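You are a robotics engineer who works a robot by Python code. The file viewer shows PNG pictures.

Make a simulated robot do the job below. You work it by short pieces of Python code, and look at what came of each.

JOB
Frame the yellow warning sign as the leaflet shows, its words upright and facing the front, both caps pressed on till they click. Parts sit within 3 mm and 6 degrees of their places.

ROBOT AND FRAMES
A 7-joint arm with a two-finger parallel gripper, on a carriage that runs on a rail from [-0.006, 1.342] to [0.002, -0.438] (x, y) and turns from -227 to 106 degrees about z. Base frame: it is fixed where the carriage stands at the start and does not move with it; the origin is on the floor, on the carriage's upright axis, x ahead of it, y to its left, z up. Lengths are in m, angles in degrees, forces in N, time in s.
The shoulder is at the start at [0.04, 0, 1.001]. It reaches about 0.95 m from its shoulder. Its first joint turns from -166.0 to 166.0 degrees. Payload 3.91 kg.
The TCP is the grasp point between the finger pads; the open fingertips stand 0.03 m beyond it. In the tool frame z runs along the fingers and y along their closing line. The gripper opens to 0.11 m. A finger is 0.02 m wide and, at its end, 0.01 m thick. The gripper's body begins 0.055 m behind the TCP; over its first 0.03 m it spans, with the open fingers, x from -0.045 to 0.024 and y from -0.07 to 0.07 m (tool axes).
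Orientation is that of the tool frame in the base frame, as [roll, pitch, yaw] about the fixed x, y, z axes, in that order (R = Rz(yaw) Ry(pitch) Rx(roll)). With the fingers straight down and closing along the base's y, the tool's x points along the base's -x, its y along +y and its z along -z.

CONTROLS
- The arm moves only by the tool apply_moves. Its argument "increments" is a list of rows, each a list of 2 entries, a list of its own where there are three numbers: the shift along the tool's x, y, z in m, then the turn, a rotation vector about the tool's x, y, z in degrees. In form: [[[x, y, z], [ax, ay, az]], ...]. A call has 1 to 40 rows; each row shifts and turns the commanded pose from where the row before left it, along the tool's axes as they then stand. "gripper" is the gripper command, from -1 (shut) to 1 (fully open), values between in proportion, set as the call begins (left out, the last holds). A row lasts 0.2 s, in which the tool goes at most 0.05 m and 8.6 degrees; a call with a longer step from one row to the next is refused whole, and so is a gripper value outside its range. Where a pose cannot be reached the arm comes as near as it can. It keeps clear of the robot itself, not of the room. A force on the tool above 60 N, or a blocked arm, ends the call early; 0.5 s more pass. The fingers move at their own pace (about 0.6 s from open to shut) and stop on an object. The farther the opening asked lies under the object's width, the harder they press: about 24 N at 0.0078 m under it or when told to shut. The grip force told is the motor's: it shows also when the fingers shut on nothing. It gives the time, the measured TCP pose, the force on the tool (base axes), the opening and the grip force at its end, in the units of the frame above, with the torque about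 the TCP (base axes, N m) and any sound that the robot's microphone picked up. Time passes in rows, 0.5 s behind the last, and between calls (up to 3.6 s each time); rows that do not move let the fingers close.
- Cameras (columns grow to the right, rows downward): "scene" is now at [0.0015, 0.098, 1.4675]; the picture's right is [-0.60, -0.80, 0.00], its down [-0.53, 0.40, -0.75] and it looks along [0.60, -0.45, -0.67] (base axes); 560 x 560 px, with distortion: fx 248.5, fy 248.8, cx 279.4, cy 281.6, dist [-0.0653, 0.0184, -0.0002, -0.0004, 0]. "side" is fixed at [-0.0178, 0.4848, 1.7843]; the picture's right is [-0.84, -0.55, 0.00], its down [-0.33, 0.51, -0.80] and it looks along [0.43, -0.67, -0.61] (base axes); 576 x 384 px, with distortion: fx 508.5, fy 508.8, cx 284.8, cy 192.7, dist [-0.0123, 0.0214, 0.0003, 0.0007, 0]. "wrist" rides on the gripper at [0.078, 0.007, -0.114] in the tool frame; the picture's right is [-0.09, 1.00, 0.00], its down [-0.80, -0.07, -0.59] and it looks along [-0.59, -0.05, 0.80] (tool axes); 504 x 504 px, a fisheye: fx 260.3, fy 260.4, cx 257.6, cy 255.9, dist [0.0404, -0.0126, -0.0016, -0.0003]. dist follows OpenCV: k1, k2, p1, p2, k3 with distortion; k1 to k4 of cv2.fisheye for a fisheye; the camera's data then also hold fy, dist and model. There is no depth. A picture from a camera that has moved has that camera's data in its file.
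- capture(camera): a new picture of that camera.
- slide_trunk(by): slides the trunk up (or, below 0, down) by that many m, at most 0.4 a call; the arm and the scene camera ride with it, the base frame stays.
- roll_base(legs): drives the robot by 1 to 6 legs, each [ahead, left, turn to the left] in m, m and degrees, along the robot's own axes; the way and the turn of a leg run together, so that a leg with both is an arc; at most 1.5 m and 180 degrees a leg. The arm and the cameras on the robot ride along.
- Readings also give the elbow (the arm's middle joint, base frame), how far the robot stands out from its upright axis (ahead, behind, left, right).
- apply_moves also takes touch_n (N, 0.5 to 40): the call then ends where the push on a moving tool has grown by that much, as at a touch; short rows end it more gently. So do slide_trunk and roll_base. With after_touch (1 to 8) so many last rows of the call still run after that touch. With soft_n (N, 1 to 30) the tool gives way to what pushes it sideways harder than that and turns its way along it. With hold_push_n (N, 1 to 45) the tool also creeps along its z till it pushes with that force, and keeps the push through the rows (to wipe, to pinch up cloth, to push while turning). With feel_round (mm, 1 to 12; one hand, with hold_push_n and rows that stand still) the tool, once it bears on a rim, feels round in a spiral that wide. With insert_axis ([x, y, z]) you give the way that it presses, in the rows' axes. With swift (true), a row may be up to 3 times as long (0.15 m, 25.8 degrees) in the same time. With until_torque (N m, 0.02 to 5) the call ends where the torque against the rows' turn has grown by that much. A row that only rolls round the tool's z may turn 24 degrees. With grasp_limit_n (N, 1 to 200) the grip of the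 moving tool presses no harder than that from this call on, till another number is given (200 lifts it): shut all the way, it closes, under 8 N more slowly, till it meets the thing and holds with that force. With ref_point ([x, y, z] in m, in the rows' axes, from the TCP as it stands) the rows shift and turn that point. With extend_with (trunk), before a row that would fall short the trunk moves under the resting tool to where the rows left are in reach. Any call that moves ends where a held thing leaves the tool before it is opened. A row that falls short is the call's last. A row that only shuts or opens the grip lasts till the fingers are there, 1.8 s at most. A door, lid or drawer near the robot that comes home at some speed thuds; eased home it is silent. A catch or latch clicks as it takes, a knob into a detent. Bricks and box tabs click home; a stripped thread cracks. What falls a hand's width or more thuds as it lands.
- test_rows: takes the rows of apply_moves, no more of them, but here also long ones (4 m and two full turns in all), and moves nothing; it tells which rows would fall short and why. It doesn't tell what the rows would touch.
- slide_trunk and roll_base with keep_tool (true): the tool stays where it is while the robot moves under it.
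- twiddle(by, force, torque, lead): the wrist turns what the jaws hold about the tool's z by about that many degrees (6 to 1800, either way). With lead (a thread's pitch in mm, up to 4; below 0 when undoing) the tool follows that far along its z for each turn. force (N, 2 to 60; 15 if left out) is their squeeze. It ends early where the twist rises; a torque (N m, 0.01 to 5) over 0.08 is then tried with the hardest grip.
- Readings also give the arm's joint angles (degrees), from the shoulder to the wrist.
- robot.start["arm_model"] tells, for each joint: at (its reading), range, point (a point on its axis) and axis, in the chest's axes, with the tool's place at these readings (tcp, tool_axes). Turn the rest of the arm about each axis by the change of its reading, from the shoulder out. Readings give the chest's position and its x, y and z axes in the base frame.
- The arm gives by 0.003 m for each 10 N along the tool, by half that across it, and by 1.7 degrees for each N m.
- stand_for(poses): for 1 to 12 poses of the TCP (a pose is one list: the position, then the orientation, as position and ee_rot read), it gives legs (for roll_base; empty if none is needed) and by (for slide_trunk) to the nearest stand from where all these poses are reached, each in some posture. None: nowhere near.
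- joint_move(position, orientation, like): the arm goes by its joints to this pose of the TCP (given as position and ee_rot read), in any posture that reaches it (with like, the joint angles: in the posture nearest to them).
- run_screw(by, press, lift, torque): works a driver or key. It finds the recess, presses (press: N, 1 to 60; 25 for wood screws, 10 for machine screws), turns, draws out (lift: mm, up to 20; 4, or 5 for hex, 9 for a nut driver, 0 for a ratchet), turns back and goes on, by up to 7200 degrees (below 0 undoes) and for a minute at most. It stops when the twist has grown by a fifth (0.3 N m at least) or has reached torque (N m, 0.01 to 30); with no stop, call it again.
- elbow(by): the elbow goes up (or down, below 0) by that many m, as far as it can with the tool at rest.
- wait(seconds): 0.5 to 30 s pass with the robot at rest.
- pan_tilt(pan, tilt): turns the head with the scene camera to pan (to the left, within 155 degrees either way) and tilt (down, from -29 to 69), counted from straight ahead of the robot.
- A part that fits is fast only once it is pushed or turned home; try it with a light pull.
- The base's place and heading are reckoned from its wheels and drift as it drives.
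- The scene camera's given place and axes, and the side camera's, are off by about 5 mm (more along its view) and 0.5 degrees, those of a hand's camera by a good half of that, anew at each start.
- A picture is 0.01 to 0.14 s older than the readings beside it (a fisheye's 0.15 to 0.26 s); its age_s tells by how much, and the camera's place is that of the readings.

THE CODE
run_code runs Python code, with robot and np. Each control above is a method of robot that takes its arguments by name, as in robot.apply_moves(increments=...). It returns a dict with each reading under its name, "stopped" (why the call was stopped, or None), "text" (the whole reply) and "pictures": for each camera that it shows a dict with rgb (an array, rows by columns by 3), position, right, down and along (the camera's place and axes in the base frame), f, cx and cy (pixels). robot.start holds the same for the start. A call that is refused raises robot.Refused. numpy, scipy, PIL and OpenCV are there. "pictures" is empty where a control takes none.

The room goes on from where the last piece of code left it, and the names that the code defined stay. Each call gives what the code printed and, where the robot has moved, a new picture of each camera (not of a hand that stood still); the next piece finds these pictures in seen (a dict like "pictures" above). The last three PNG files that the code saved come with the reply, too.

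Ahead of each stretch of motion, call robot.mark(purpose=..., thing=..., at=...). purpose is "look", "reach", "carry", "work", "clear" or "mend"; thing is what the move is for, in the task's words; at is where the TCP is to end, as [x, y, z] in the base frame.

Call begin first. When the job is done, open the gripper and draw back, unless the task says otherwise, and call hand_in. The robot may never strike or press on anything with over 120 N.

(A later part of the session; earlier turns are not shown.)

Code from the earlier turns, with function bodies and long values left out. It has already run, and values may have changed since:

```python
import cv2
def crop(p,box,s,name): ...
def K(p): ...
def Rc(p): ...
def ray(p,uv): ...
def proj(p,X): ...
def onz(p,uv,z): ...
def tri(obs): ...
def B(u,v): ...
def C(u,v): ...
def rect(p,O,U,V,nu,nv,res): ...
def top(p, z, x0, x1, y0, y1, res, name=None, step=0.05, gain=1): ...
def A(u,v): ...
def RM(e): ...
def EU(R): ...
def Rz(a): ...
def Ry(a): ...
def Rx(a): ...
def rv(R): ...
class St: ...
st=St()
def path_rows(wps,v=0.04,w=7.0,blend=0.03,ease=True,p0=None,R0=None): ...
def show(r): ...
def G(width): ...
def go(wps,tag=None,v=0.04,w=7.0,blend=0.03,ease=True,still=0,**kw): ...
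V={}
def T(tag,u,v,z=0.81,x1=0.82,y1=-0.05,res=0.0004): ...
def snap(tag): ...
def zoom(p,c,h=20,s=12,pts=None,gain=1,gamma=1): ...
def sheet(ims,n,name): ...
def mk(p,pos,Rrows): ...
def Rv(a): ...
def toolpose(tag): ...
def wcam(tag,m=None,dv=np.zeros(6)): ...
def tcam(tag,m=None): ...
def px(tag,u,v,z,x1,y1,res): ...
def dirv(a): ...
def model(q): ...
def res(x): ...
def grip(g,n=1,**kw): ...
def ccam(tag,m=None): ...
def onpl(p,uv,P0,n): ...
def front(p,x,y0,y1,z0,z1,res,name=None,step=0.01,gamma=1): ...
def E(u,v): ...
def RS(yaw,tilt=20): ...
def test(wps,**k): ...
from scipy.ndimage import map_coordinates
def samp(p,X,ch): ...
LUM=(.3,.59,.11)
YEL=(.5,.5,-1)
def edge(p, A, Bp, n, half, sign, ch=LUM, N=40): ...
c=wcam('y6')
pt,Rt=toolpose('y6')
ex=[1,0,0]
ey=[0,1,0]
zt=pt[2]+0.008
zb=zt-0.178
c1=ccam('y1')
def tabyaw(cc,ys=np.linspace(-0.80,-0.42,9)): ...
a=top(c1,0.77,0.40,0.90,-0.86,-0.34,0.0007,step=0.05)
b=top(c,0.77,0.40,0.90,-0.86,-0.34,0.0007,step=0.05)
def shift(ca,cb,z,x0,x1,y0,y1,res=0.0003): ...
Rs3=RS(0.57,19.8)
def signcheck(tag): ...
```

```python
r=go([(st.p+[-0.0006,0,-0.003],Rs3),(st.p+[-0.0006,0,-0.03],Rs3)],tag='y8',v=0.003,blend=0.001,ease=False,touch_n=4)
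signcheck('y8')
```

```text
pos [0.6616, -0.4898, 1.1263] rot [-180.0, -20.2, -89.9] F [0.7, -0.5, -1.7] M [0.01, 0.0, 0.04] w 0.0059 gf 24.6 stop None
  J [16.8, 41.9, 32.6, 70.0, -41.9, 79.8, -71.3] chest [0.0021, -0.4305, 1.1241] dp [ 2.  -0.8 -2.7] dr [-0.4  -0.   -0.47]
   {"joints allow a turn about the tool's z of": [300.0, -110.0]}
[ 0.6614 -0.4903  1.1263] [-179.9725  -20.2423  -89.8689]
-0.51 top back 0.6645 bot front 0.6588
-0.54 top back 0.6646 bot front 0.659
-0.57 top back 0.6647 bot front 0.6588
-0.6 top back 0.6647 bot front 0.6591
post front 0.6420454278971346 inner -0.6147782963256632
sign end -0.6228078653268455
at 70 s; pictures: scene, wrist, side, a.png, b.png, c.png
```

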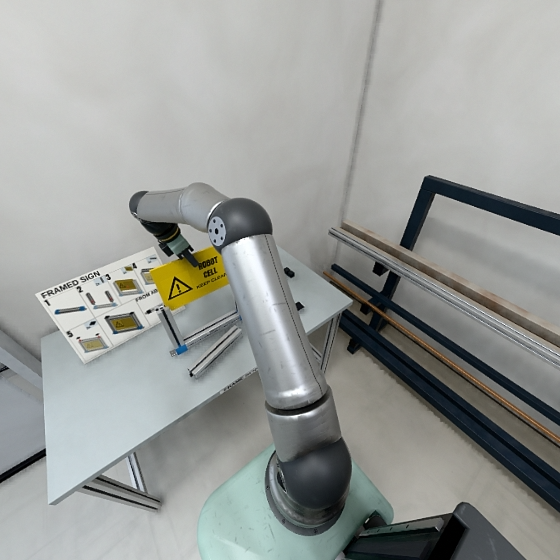

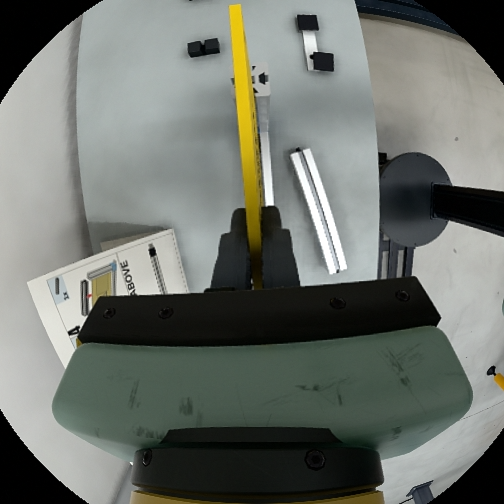

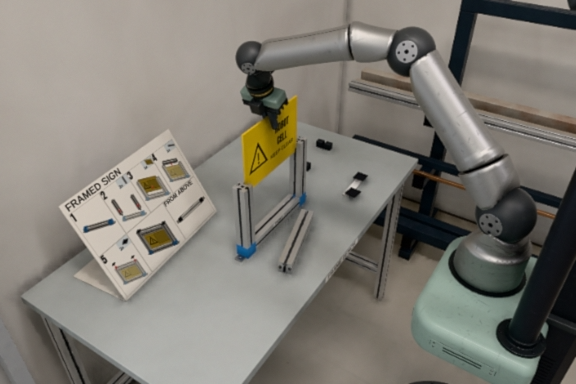

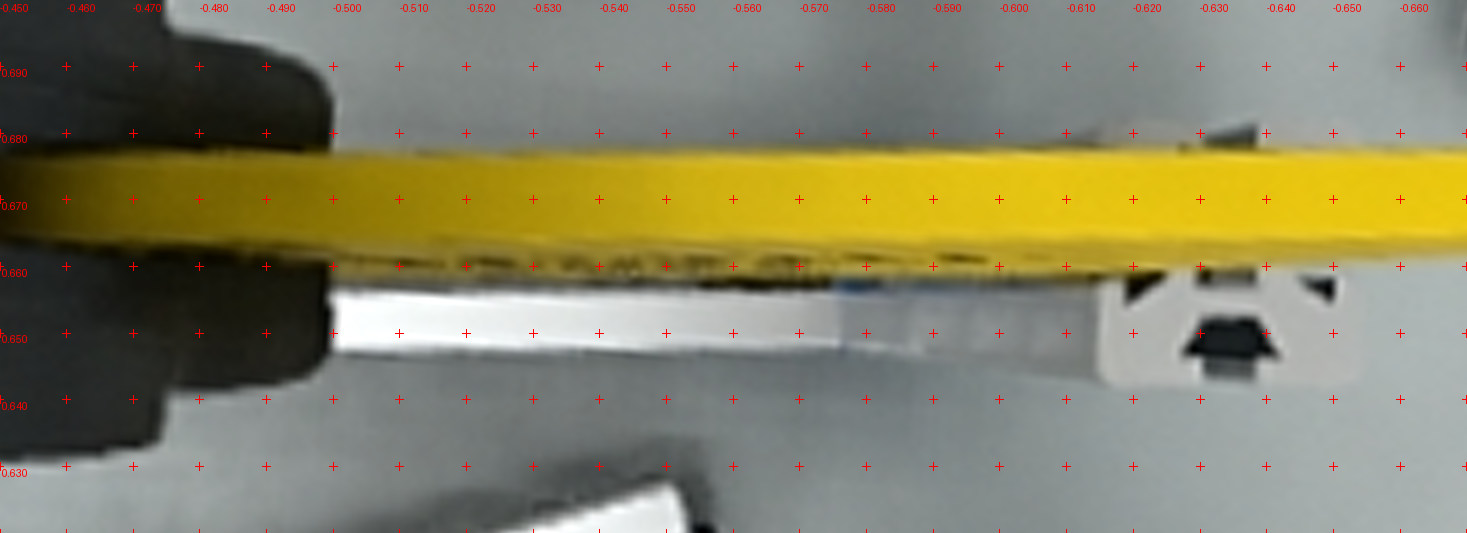

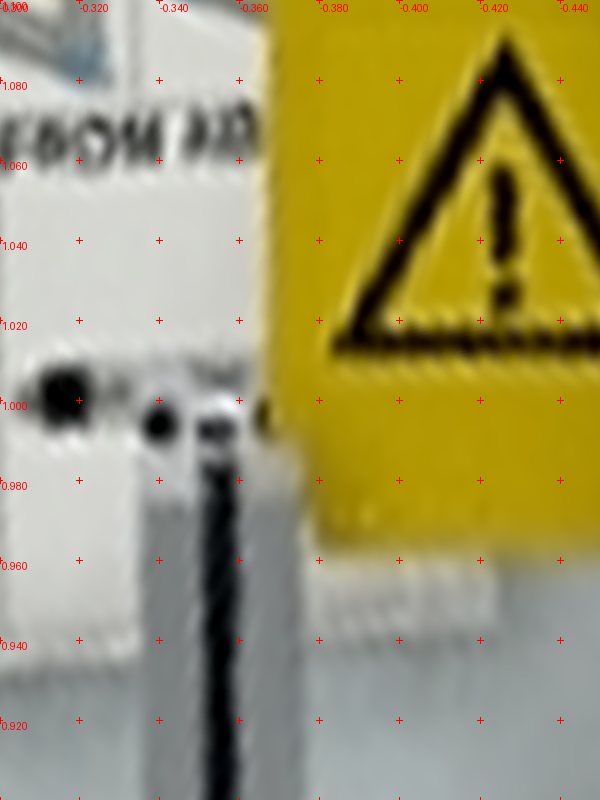

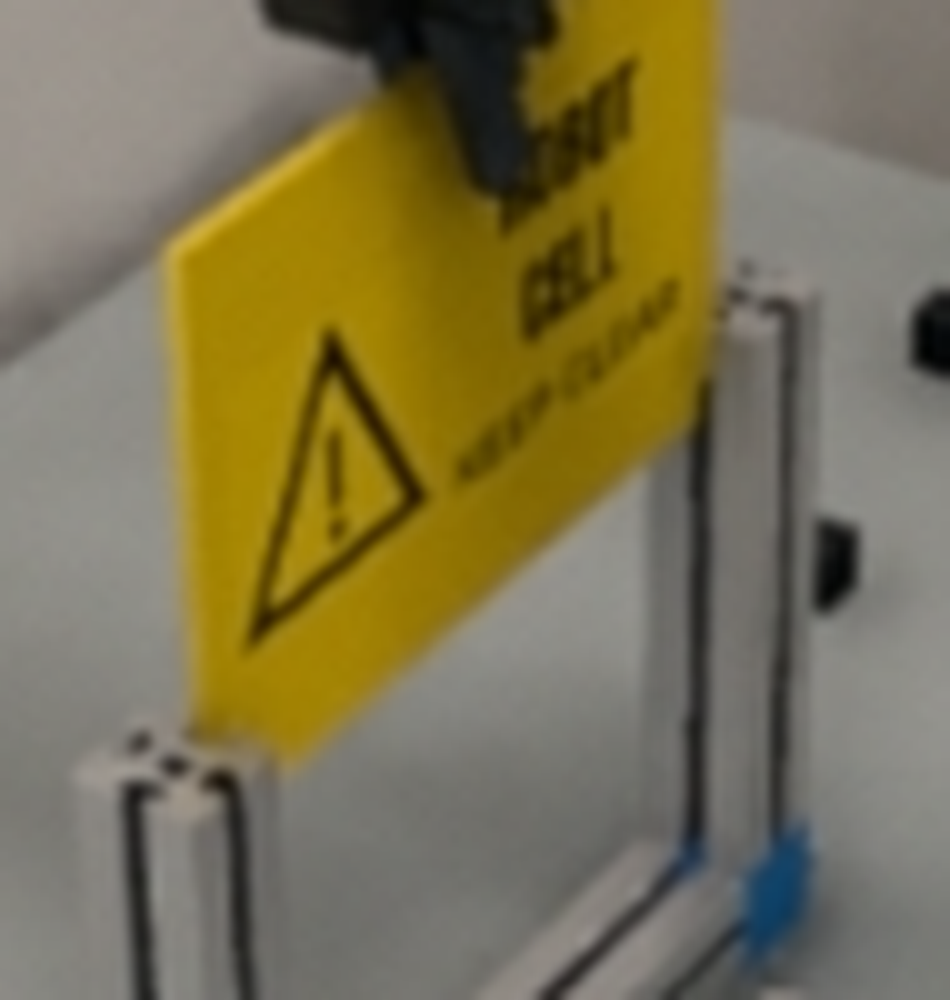

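```python
r=go([([st.p[0],st.p[1],0.972],Rs3)],tag='y9',v=0.02)
if np.linalg.norm(r['contact_force'])<7:
    r=go([([st.p[0],st.p[1],0.946],Rs3)],tag='y10',v=0.004,ease=False,touch_n=9)
front(robot.capture(camera='scene')['pictures']['scene'],0.668,-0.70,-0.30,0.74,1.05,0.0004,'b.png',step=0.02)
crop(robot.capture(camera='side')['pictures']['side'],(220,120,330,270),7,'c.png')
```

```text
pos [0.6617, -0.4926, 0.969] rot [-179.9, -20.2, -89.8] F [0.1, 0.2, -1.3] M [0.02, 0.01, -0.04] w 0.0059 gf 23.8 stop None
  J [15.8, 51.6, 28.7, 78.8, -48.4, 64.4, -61.5] chest [0.0026, -0.4289, 1.1219] dp [ 2.1 -3.6 -3. ] dr [-0.4  -0.1  -0.34]
   {"joints allow a turn about the tool's z of": [300.0, -120.0]}
pos [0.6621, -0.4912, 0.9474] rot [-179.9, -20.2, -89.7] F [0.2, -0.9, -0.6] M [-0.07, -0.05, 0.02] w 0.0059 gf 24.5 stop stopped in row 7: the force on the tool changed by as much as was asked; the commanded pose now lies on the row's line, as far along as the tool got
  J [15.2, 53.4, 27.7, 78.9, -49.1, 62.6, -60.4] chest [0.0027, -0.4289, 1.1219] dp [ 2.5 -2.2  1.4] dr [-0.4  -0.1  -0.24]
   {"joints allow a turn about the tool's z of": [290.0, -120.0], 'stopped in row 7': "the force on the tool changed by as much as was asked; the commanded pose now lies on the row's line, as far along as the tool got"}
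clock: 74.8
position: [0.6621, -0.4912, 0.9474]
ee_rot: [-179.9, -20.2, -89.7]
contact_force: [0.2, -0.9, -0.6]
moment: [-0.07, -0.05, 0.02]
gripper_width: 0.0059
gripper_force: 24.5
joint angles: [15.2, 53.4, 27.7, 78.9, -49.1, 62.6, -60.4]
elbow: [0.36, -0.4996, 1.3218]
joints allow a turn about the tool's z of: [290.0, -120.0]
trunk travel left (down, up): [-0.568, 0.022]
robot x, y, heading: [0.0019, -0.4319, -0.8]
stands out: [0.717, 0.209, 1.983, 0.22]
chest position: [0.0027, -0.4289, 1.1219]
chest axes: [[0.9999, -0.0103, 0.0], [0.0103, 0.9999, 0.0], [0.0, 0.0, 1.0]]
head pan, tilt: [-37.0, 41.8]
stopped in row 7: the force on the tool changed by as much as was asked; the commanded pose now lies on the row's line, as far along as the tool got
at 75 s; pictures: scene, wrist, side, b.png, c.png
```

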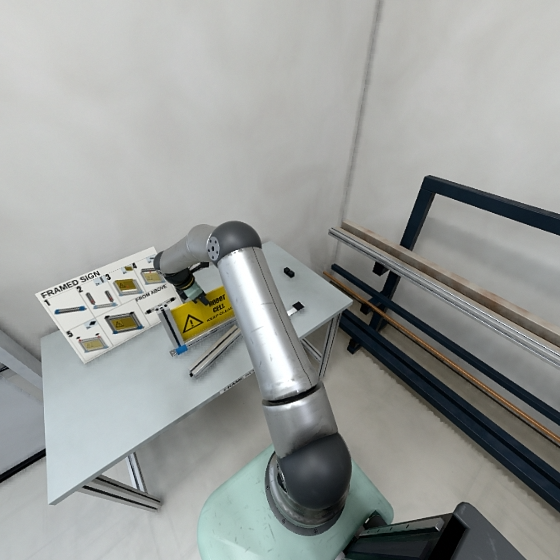

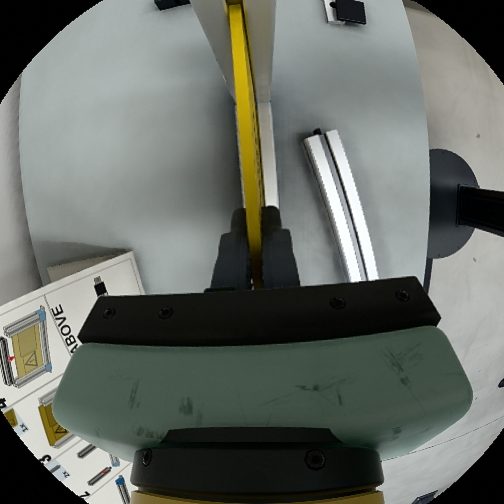

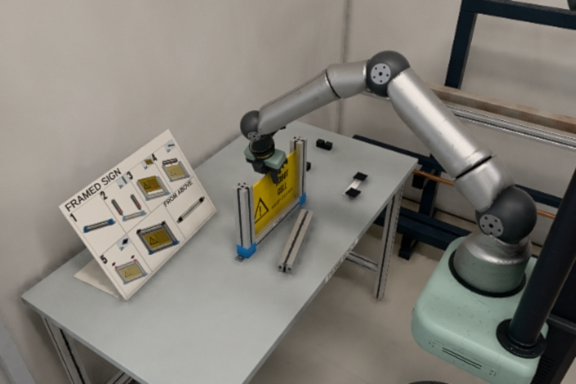

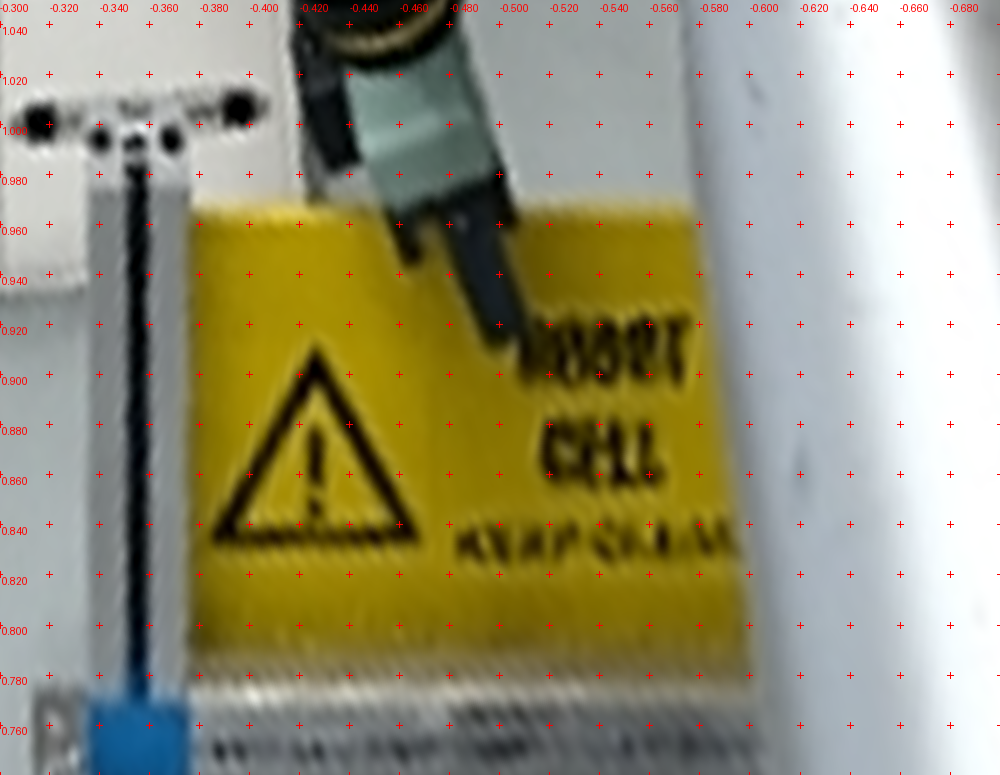

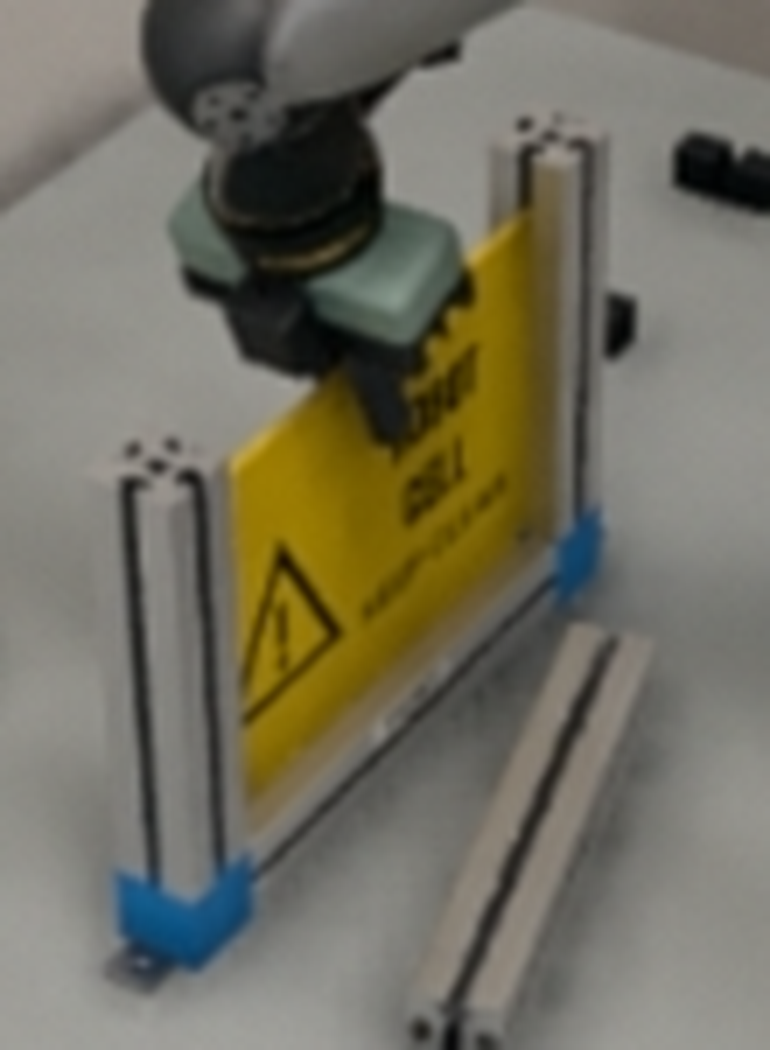

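```python
ct=tcam('y1')
for uv in ((472,395),(53,400),(445,330),(80,345)): print(onpl(ct,uv,[0.024,0,0],[1,0,0]))
st.p=np.array([0.6617,-0.4912,0.949]); st.R=RS(0.25,20.15)
robot.mark(purpose='clear',thing='yellow warning sign',at=[0.66,-0.485,1.02])
r=grip(G(0.066)); snap('z0')
Rt_=RS(16,0); gt=np.array([0.5616,-0.4821,0.783])
wps=[([0.6617,-0.485,1.025],RS(1,16)),([0.565,-0.482,1.015],RS(12,4)),([0.558,-0.4825,0.94],Rt_),([0.559,-0.4825,0.865],Rt_)]
robot.mark(purpose='reach',thing='top rail',at=gt.tolist())
if test(wps,v=0.03,blend=0.025):
    r=go(wps,tag='z1',v=0.03,blend=0.025)
    top(ccam('z1'),0.7872,0.48,0.70,-0.64,-0.30,0.00023,'a.png',step=0.02)
    crop(V['z1']['side'],(220,120,340,280),7,'c.png')
```

```text
[ 0.024   0.0521 -0.0988]
[ 0.024  -0.0507 -0.0967]
[ 0.024   0.0534 -0.079 ]
[ 0.024  -0.0497 -0.0778]
pos [0.662, -0.4912, 0.9473] rot [-179.9, -20.2, -89.7] F [0.1, 0.0, 0.0] M [0.01, 0.0, -0.01] w 0.066 gf 0.0 stop None
  J [15.2, 53.4, 27.7, 78.9, -49.1, 62.5, -60.4] chest [0.0026, -0.4289, 1.1219] dp [ 0.3  0.  -1.7] dr [-0.05 -0.09  0.08]
   {'mean force': [0.11, -0.28, 0.09], "joints allow a turn about the tool's z of": [290.0, -120.0]}
every row is in reach
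pos [0.5584, -0.4825, 0.8616] rot [-179.9, 0.1, -74.1] F [0.6, 0.0, -0.6] M [-0.01, 0.0, -0.01] w 0.066 gf 0.0 stop None
  J [30.7, 52.6, 34.1, 102.6, -44.5, 39.2, -77.7] chest [0.0021, -0.4293, 1.1225] dp [-0.6  0.  -3.4] dr [ 0.12 -0.07 -0.1 ]
   {"joints allow a turn about the tool's z of": [330.0, -110.0]}
at 79 s; pictures: scene, wrist, side, a.png, c.png
```

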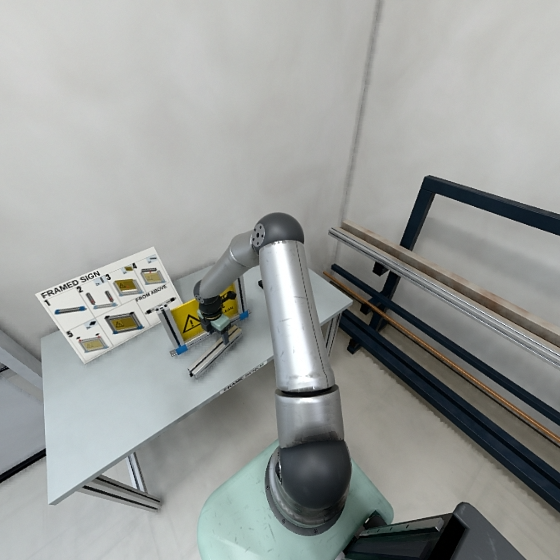

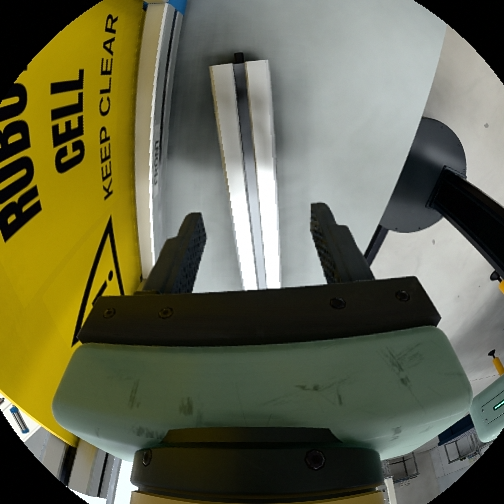

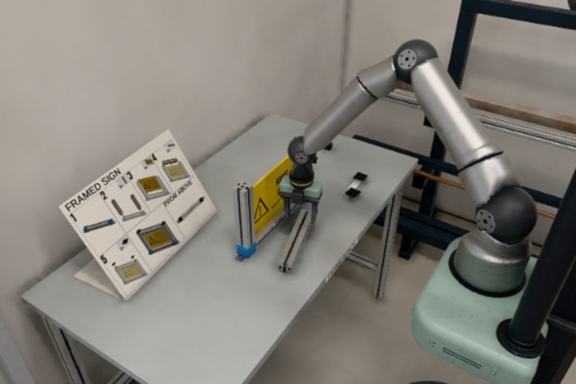

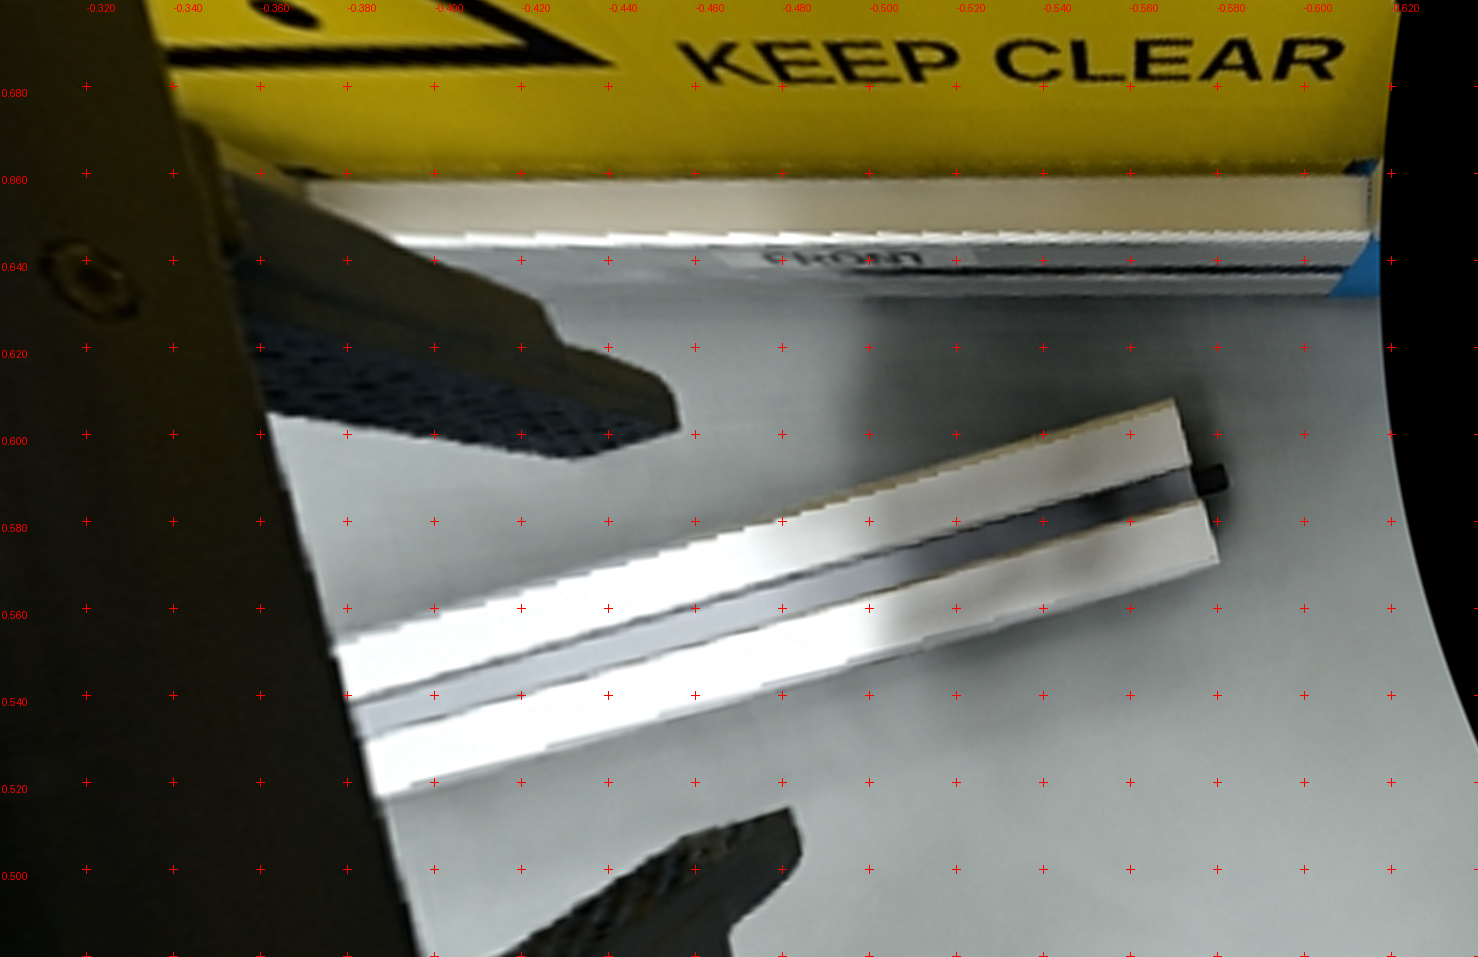

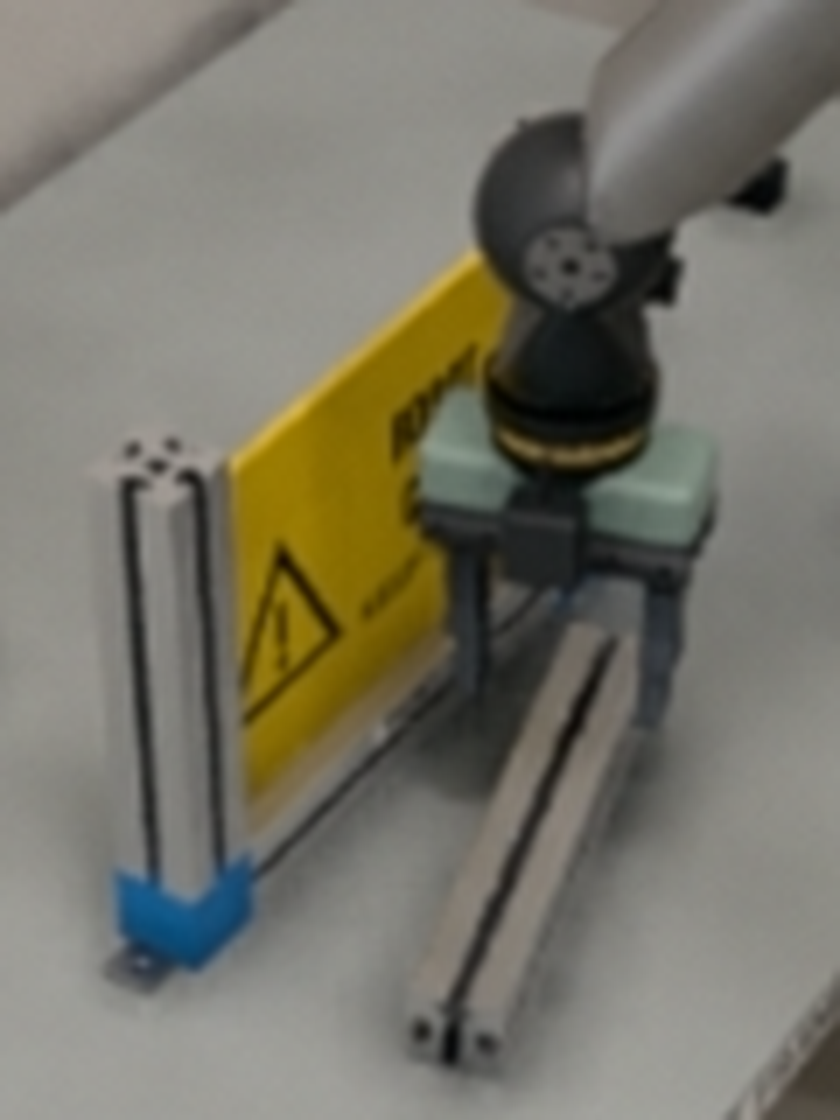

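```python
gt=np.array([0.5618,-0.4792,0.786])
r=go([(gt,Rt_)],tag='z2',v=0.02,touch_n=8,ease=False)
top(ccam('z2'),0.789,0.48,0.70,-0.64,-0.30,0.00023,'a.png',step=0.02)
sheet([zoom(V['w6']['wrist'],(50,75),h=40,s=8,gamma=.6),zoom(V['x2']['wrist'],(160,140),h=40,s=8,gamma=.6)],2,'b.png')
```

```text
pos [0.56, -0.4791, 0.7843] rot [180.0, 0.0, -74.1] F [0.9, -0.8, -0.4] M [-0.02, 0.01, 0.02] w 0.066 gf 0.1 stop None
  J [26.1, 61.0, 28.1, 99.0, -48.8, 33.0, -74.4] chest [0.002, -0.4294, 1.1225] dp [-1.8  0.1 -1.7] dr [-0.   0.  -0.1]
   {"joints allow a turn about the tool's z of": [330.0, -110.0]}
at 82 s; pictures: scene, wrist, side, a.png, b.png
```

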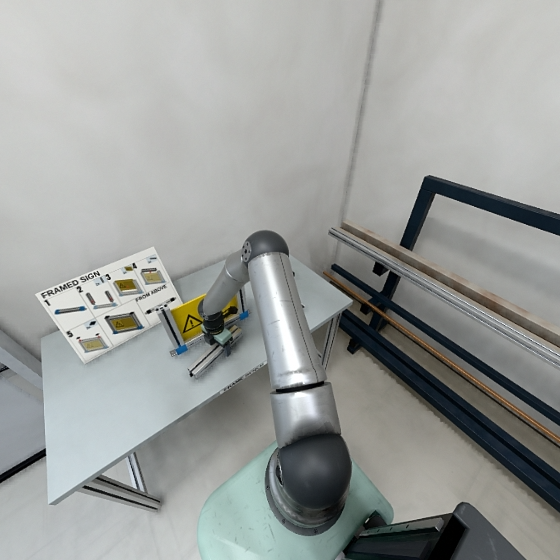

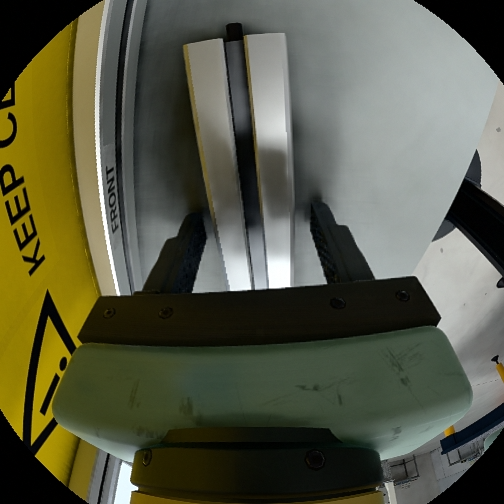

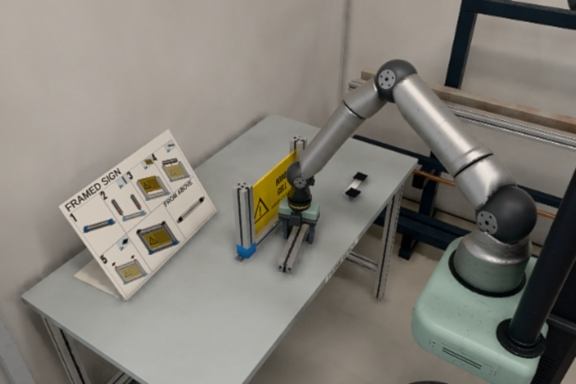

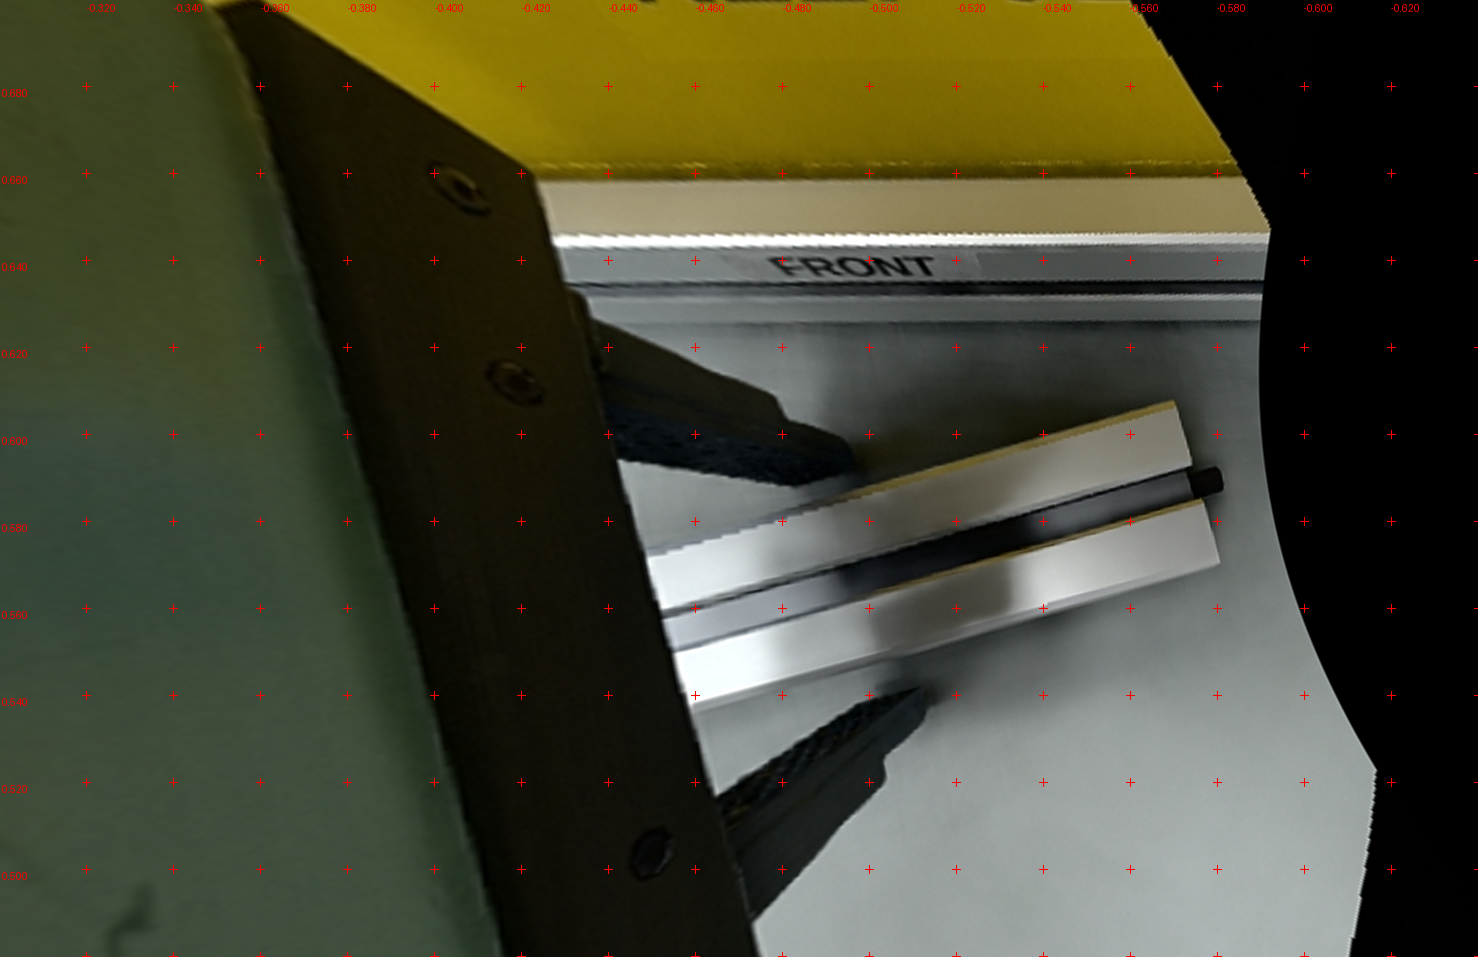

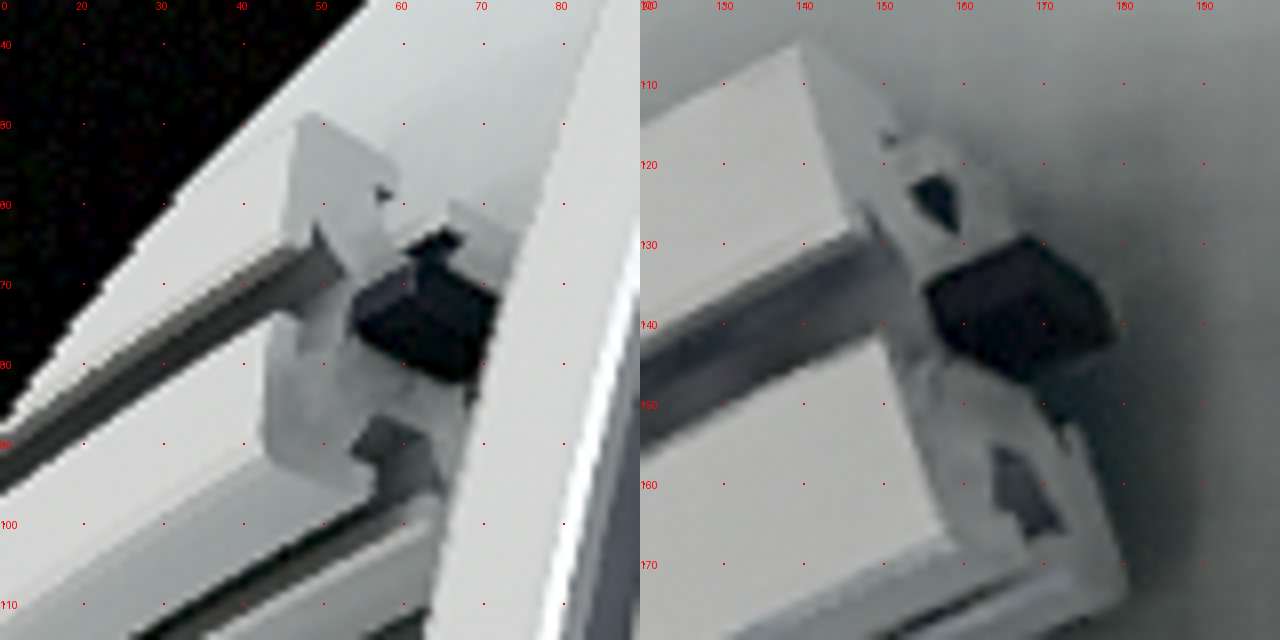

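```python
r=grip(-1); snap('z3')
Rr=RS(0.4,0)
wps=[(gt+[-0.002,0,0.05],Rt_),([0.562,-0.508,1.03],RS(3,0)),([0.575,-0.512,1.052],RS(1.5,0)),([0.622,-0.5142,1.05],Rr)]
if 0.034<r['gripper_width']<0.043 and test(wps,v=0.03,blend=0.02):
    robot.mark(purpose='carry',thing='top rail',at=[0.6625,-0.5142,0.986])
    r=go(wps,tag='z4',v=0.03,blend=0.02)
    top(ccam('z4'),0.99,0.58,0.70,-0.67,-0.32,0.00023,'a.png',step=0.01)
    sheet([zoom(V[t]['wrist'],(238,60),h=60,s=6,gamma=.7) for t in ('z3','z4')],2,'b.png')
```

```text
pos [0.56, -0.4791, 0.7843] rot [-179.9, 0.0, -74.1] F [-0.8, 0.7, 1.7] M [0.16, 0.05, 0.14] w 0.04 gf 24.3 stop None
  J [26.1, 61.0, 28.1, 99.0, -48.8, 33.0, -74.4] chest [0.0021, -0.4294, 1.1225] dp [-1.8  0.1 -1.7] dr [ 0.03 -0.1  -0.1 ]
   {'mean force': [-0.03, -0.12, -0.01], "joints allow a turn about the tool's z of": [330.0, -110.0]}
every row is in reach
pos [0.622, -0.5142, 1.0478] rot [-179.9, 0.3, -89.6] F [0.0, -0.2, -3.8] M [-0.04, 0.03, -0.01] w 0.04 gf 24.0 stop None
  J [33.6, 42.7, 40.6, 84.3, -29.2, 63.7, -78.6] chest [0.0029, -0.429, 1.1209] dp [ 0.   0.  -2.2] dr [ 0.3 -0.1 -0. ]
   {"joints allow a turn about the tool's z of": [310.0, -110.0]}
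at 86 s; pictures: scene, wrist, side, a.png, b.png
```

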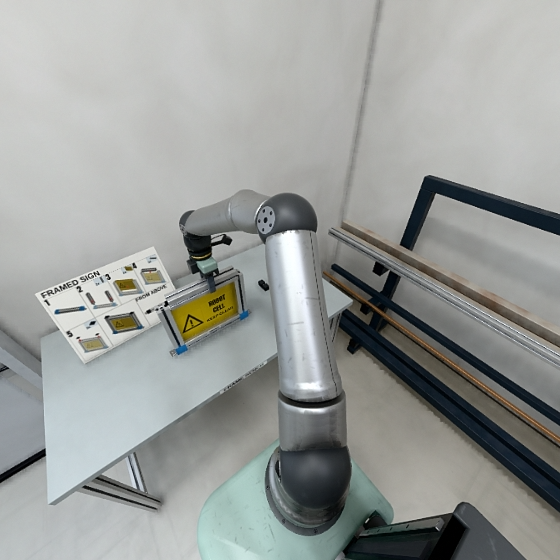

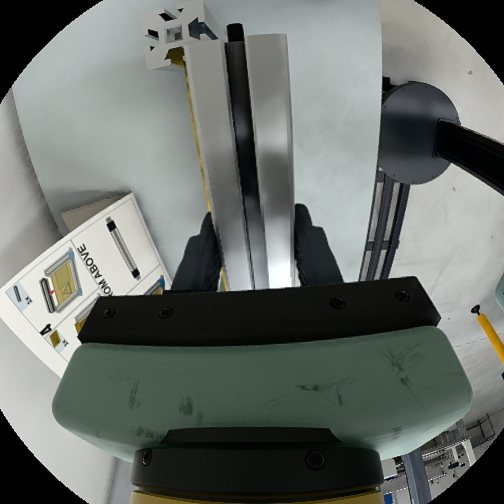

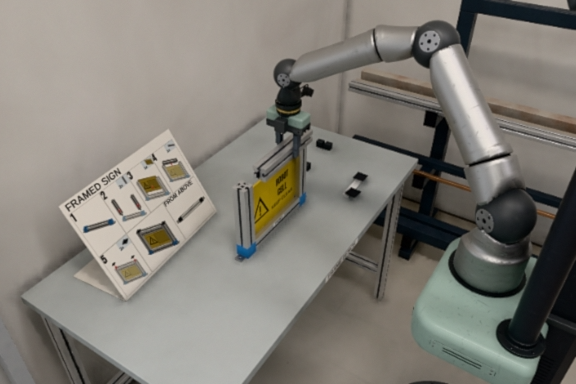

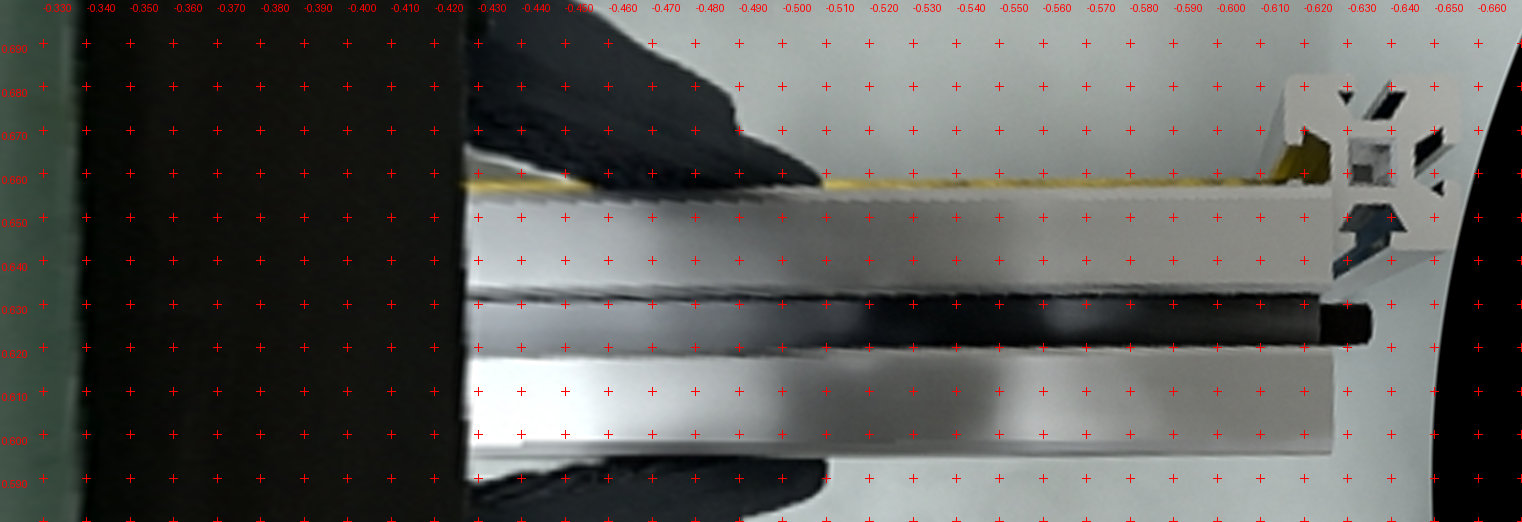

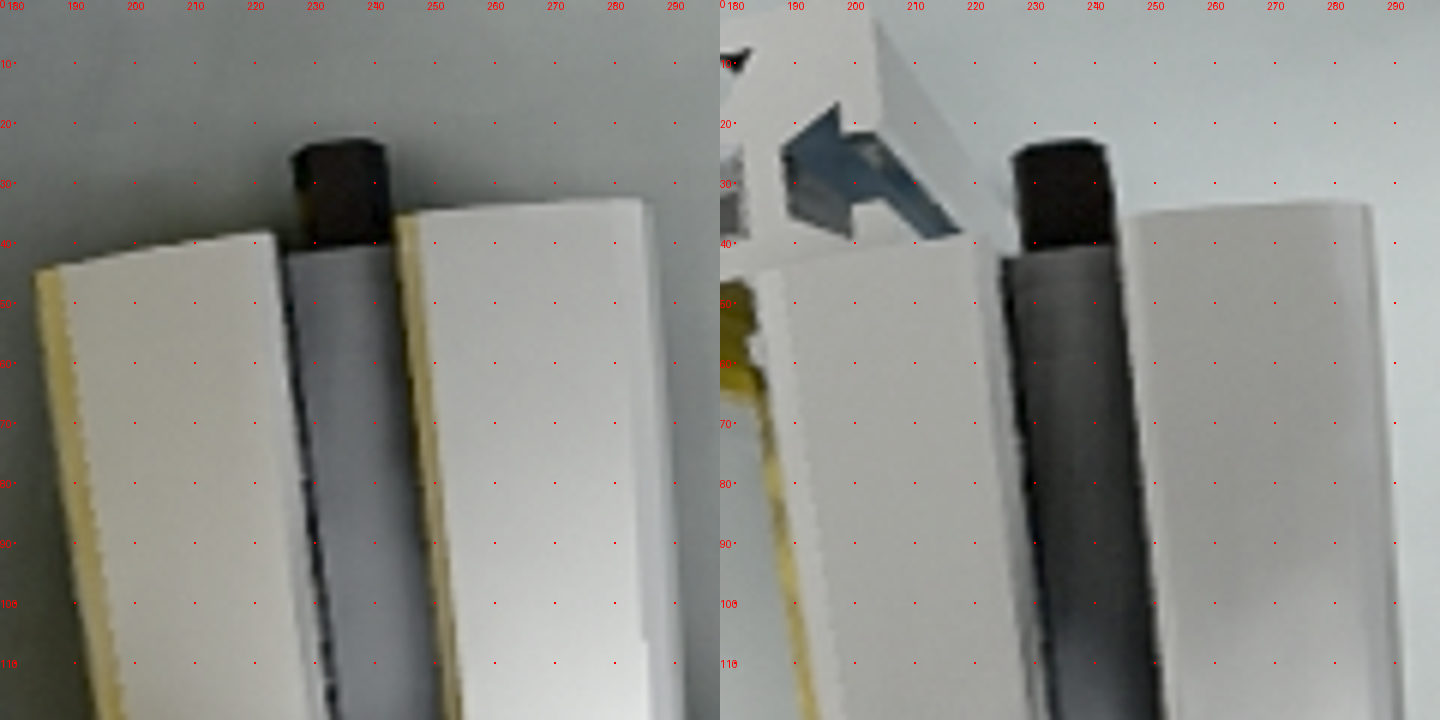

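```python
def railhand(tag):
    c=tcam(tag); out=[]
    for x in (0.094,0.08,0.06,0.04,0.02,0.0,-0.02):
        e2=.020+edge(c,[x-.004,.020,-.001],[x+.004,.020,-.001],ey,.0025,-1)
        e3=.004+edge(c,[x-.004,.004,-.001],[x+.004,.004,-.001],ey,.0015,1)
        e4=-.004+edge(c,[x-.004,-.004,-.001],[x+.004,-.004,-.001],ey,.0015,-1)
        out.append((x,e2,e3,e4,e3-e4))
    print(np.array(out)*1000, 'end',.1+edge(c,[.1,-.002,.008],[.1,.002,.008],ex,.003,-1), 'tongue',.108+edge(c,[.108,-.0015,.008],[.108,.0015,.008],ex,.003,1))
railhand('z3');railhand('z4')
c=ccam('z4'); print(c['position'])
for y in (-0.44,-0.52,-0.55,-0.58,-0.6): print(y,.666+edge(c,[.666,y+.01,.959],[.666,y-.01,.959],ex,.003,1))
sheet([top(c,0.9915,0.635,0.695,-0.665,-0.605,0.0001,step=0.01),top(c,1.053,0.592,0.652,-0.645,-0.585,0.0001,step=0.01)],2,'a.png')
front(V['z4']['scene'],0.605,-0.70,-0.30,0.9,1.15,0.0003,'b.png',step=0.02)
front(V['z4']['side'],0.602,-0.70,-0.30,0.9,1.15,0.0003,'c.png',step=0.02)
```

```text
[[ 94.      20.0971   4.1965  -3.7178   7.9142]
 [ 80.      20.2744   4.2565  -3.7351   7.9916]
 [ 60.      20.4573   5.2766  -3.8098   9.0864]
 [ 40.      20.4336   4.1035  -3.8708   7.9743]
 [ 20.      20.4769   5.3087  -3.8728   9.1815]
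 [  0.      17.766    5.166   -5.2472  10.4132]
 [-20.      17.7658   5.2505  -5.209   10.4595]] end 0.09998662744765023 tongue 0.10835691384146957
[[ 94.      19.808    4.2043  -3.6653   7.8695]
 [ 80.      19.7017   4.2443  -3.7258   7.97  ]
 [ 60.      18.1135   4.1691  -3.7559   7.925 ]
 [ 40.      21.2881   4.1359  -3.8316   7.9675]
 [ 20.      20.4821   5.3406  -3.8058   9.1463]
 [  0.      19.754    5.1715  -3.8239   8.9954]
 [-20.      22.1198   5.2503  -5.2533  10.5036]] end 0.09998072944294678 tongue 0.10831840883695697
[ 0.6148 -0.5921  1.1629]
-0.44 0.6675724928744091
-0.52 0.6664445880300026
-0.55 0.6665338912331525
-0.58 0.6664134539456601
-0.6 0.6668093686147296
at 86 s; pictures: a.png, b.png, c.png
```

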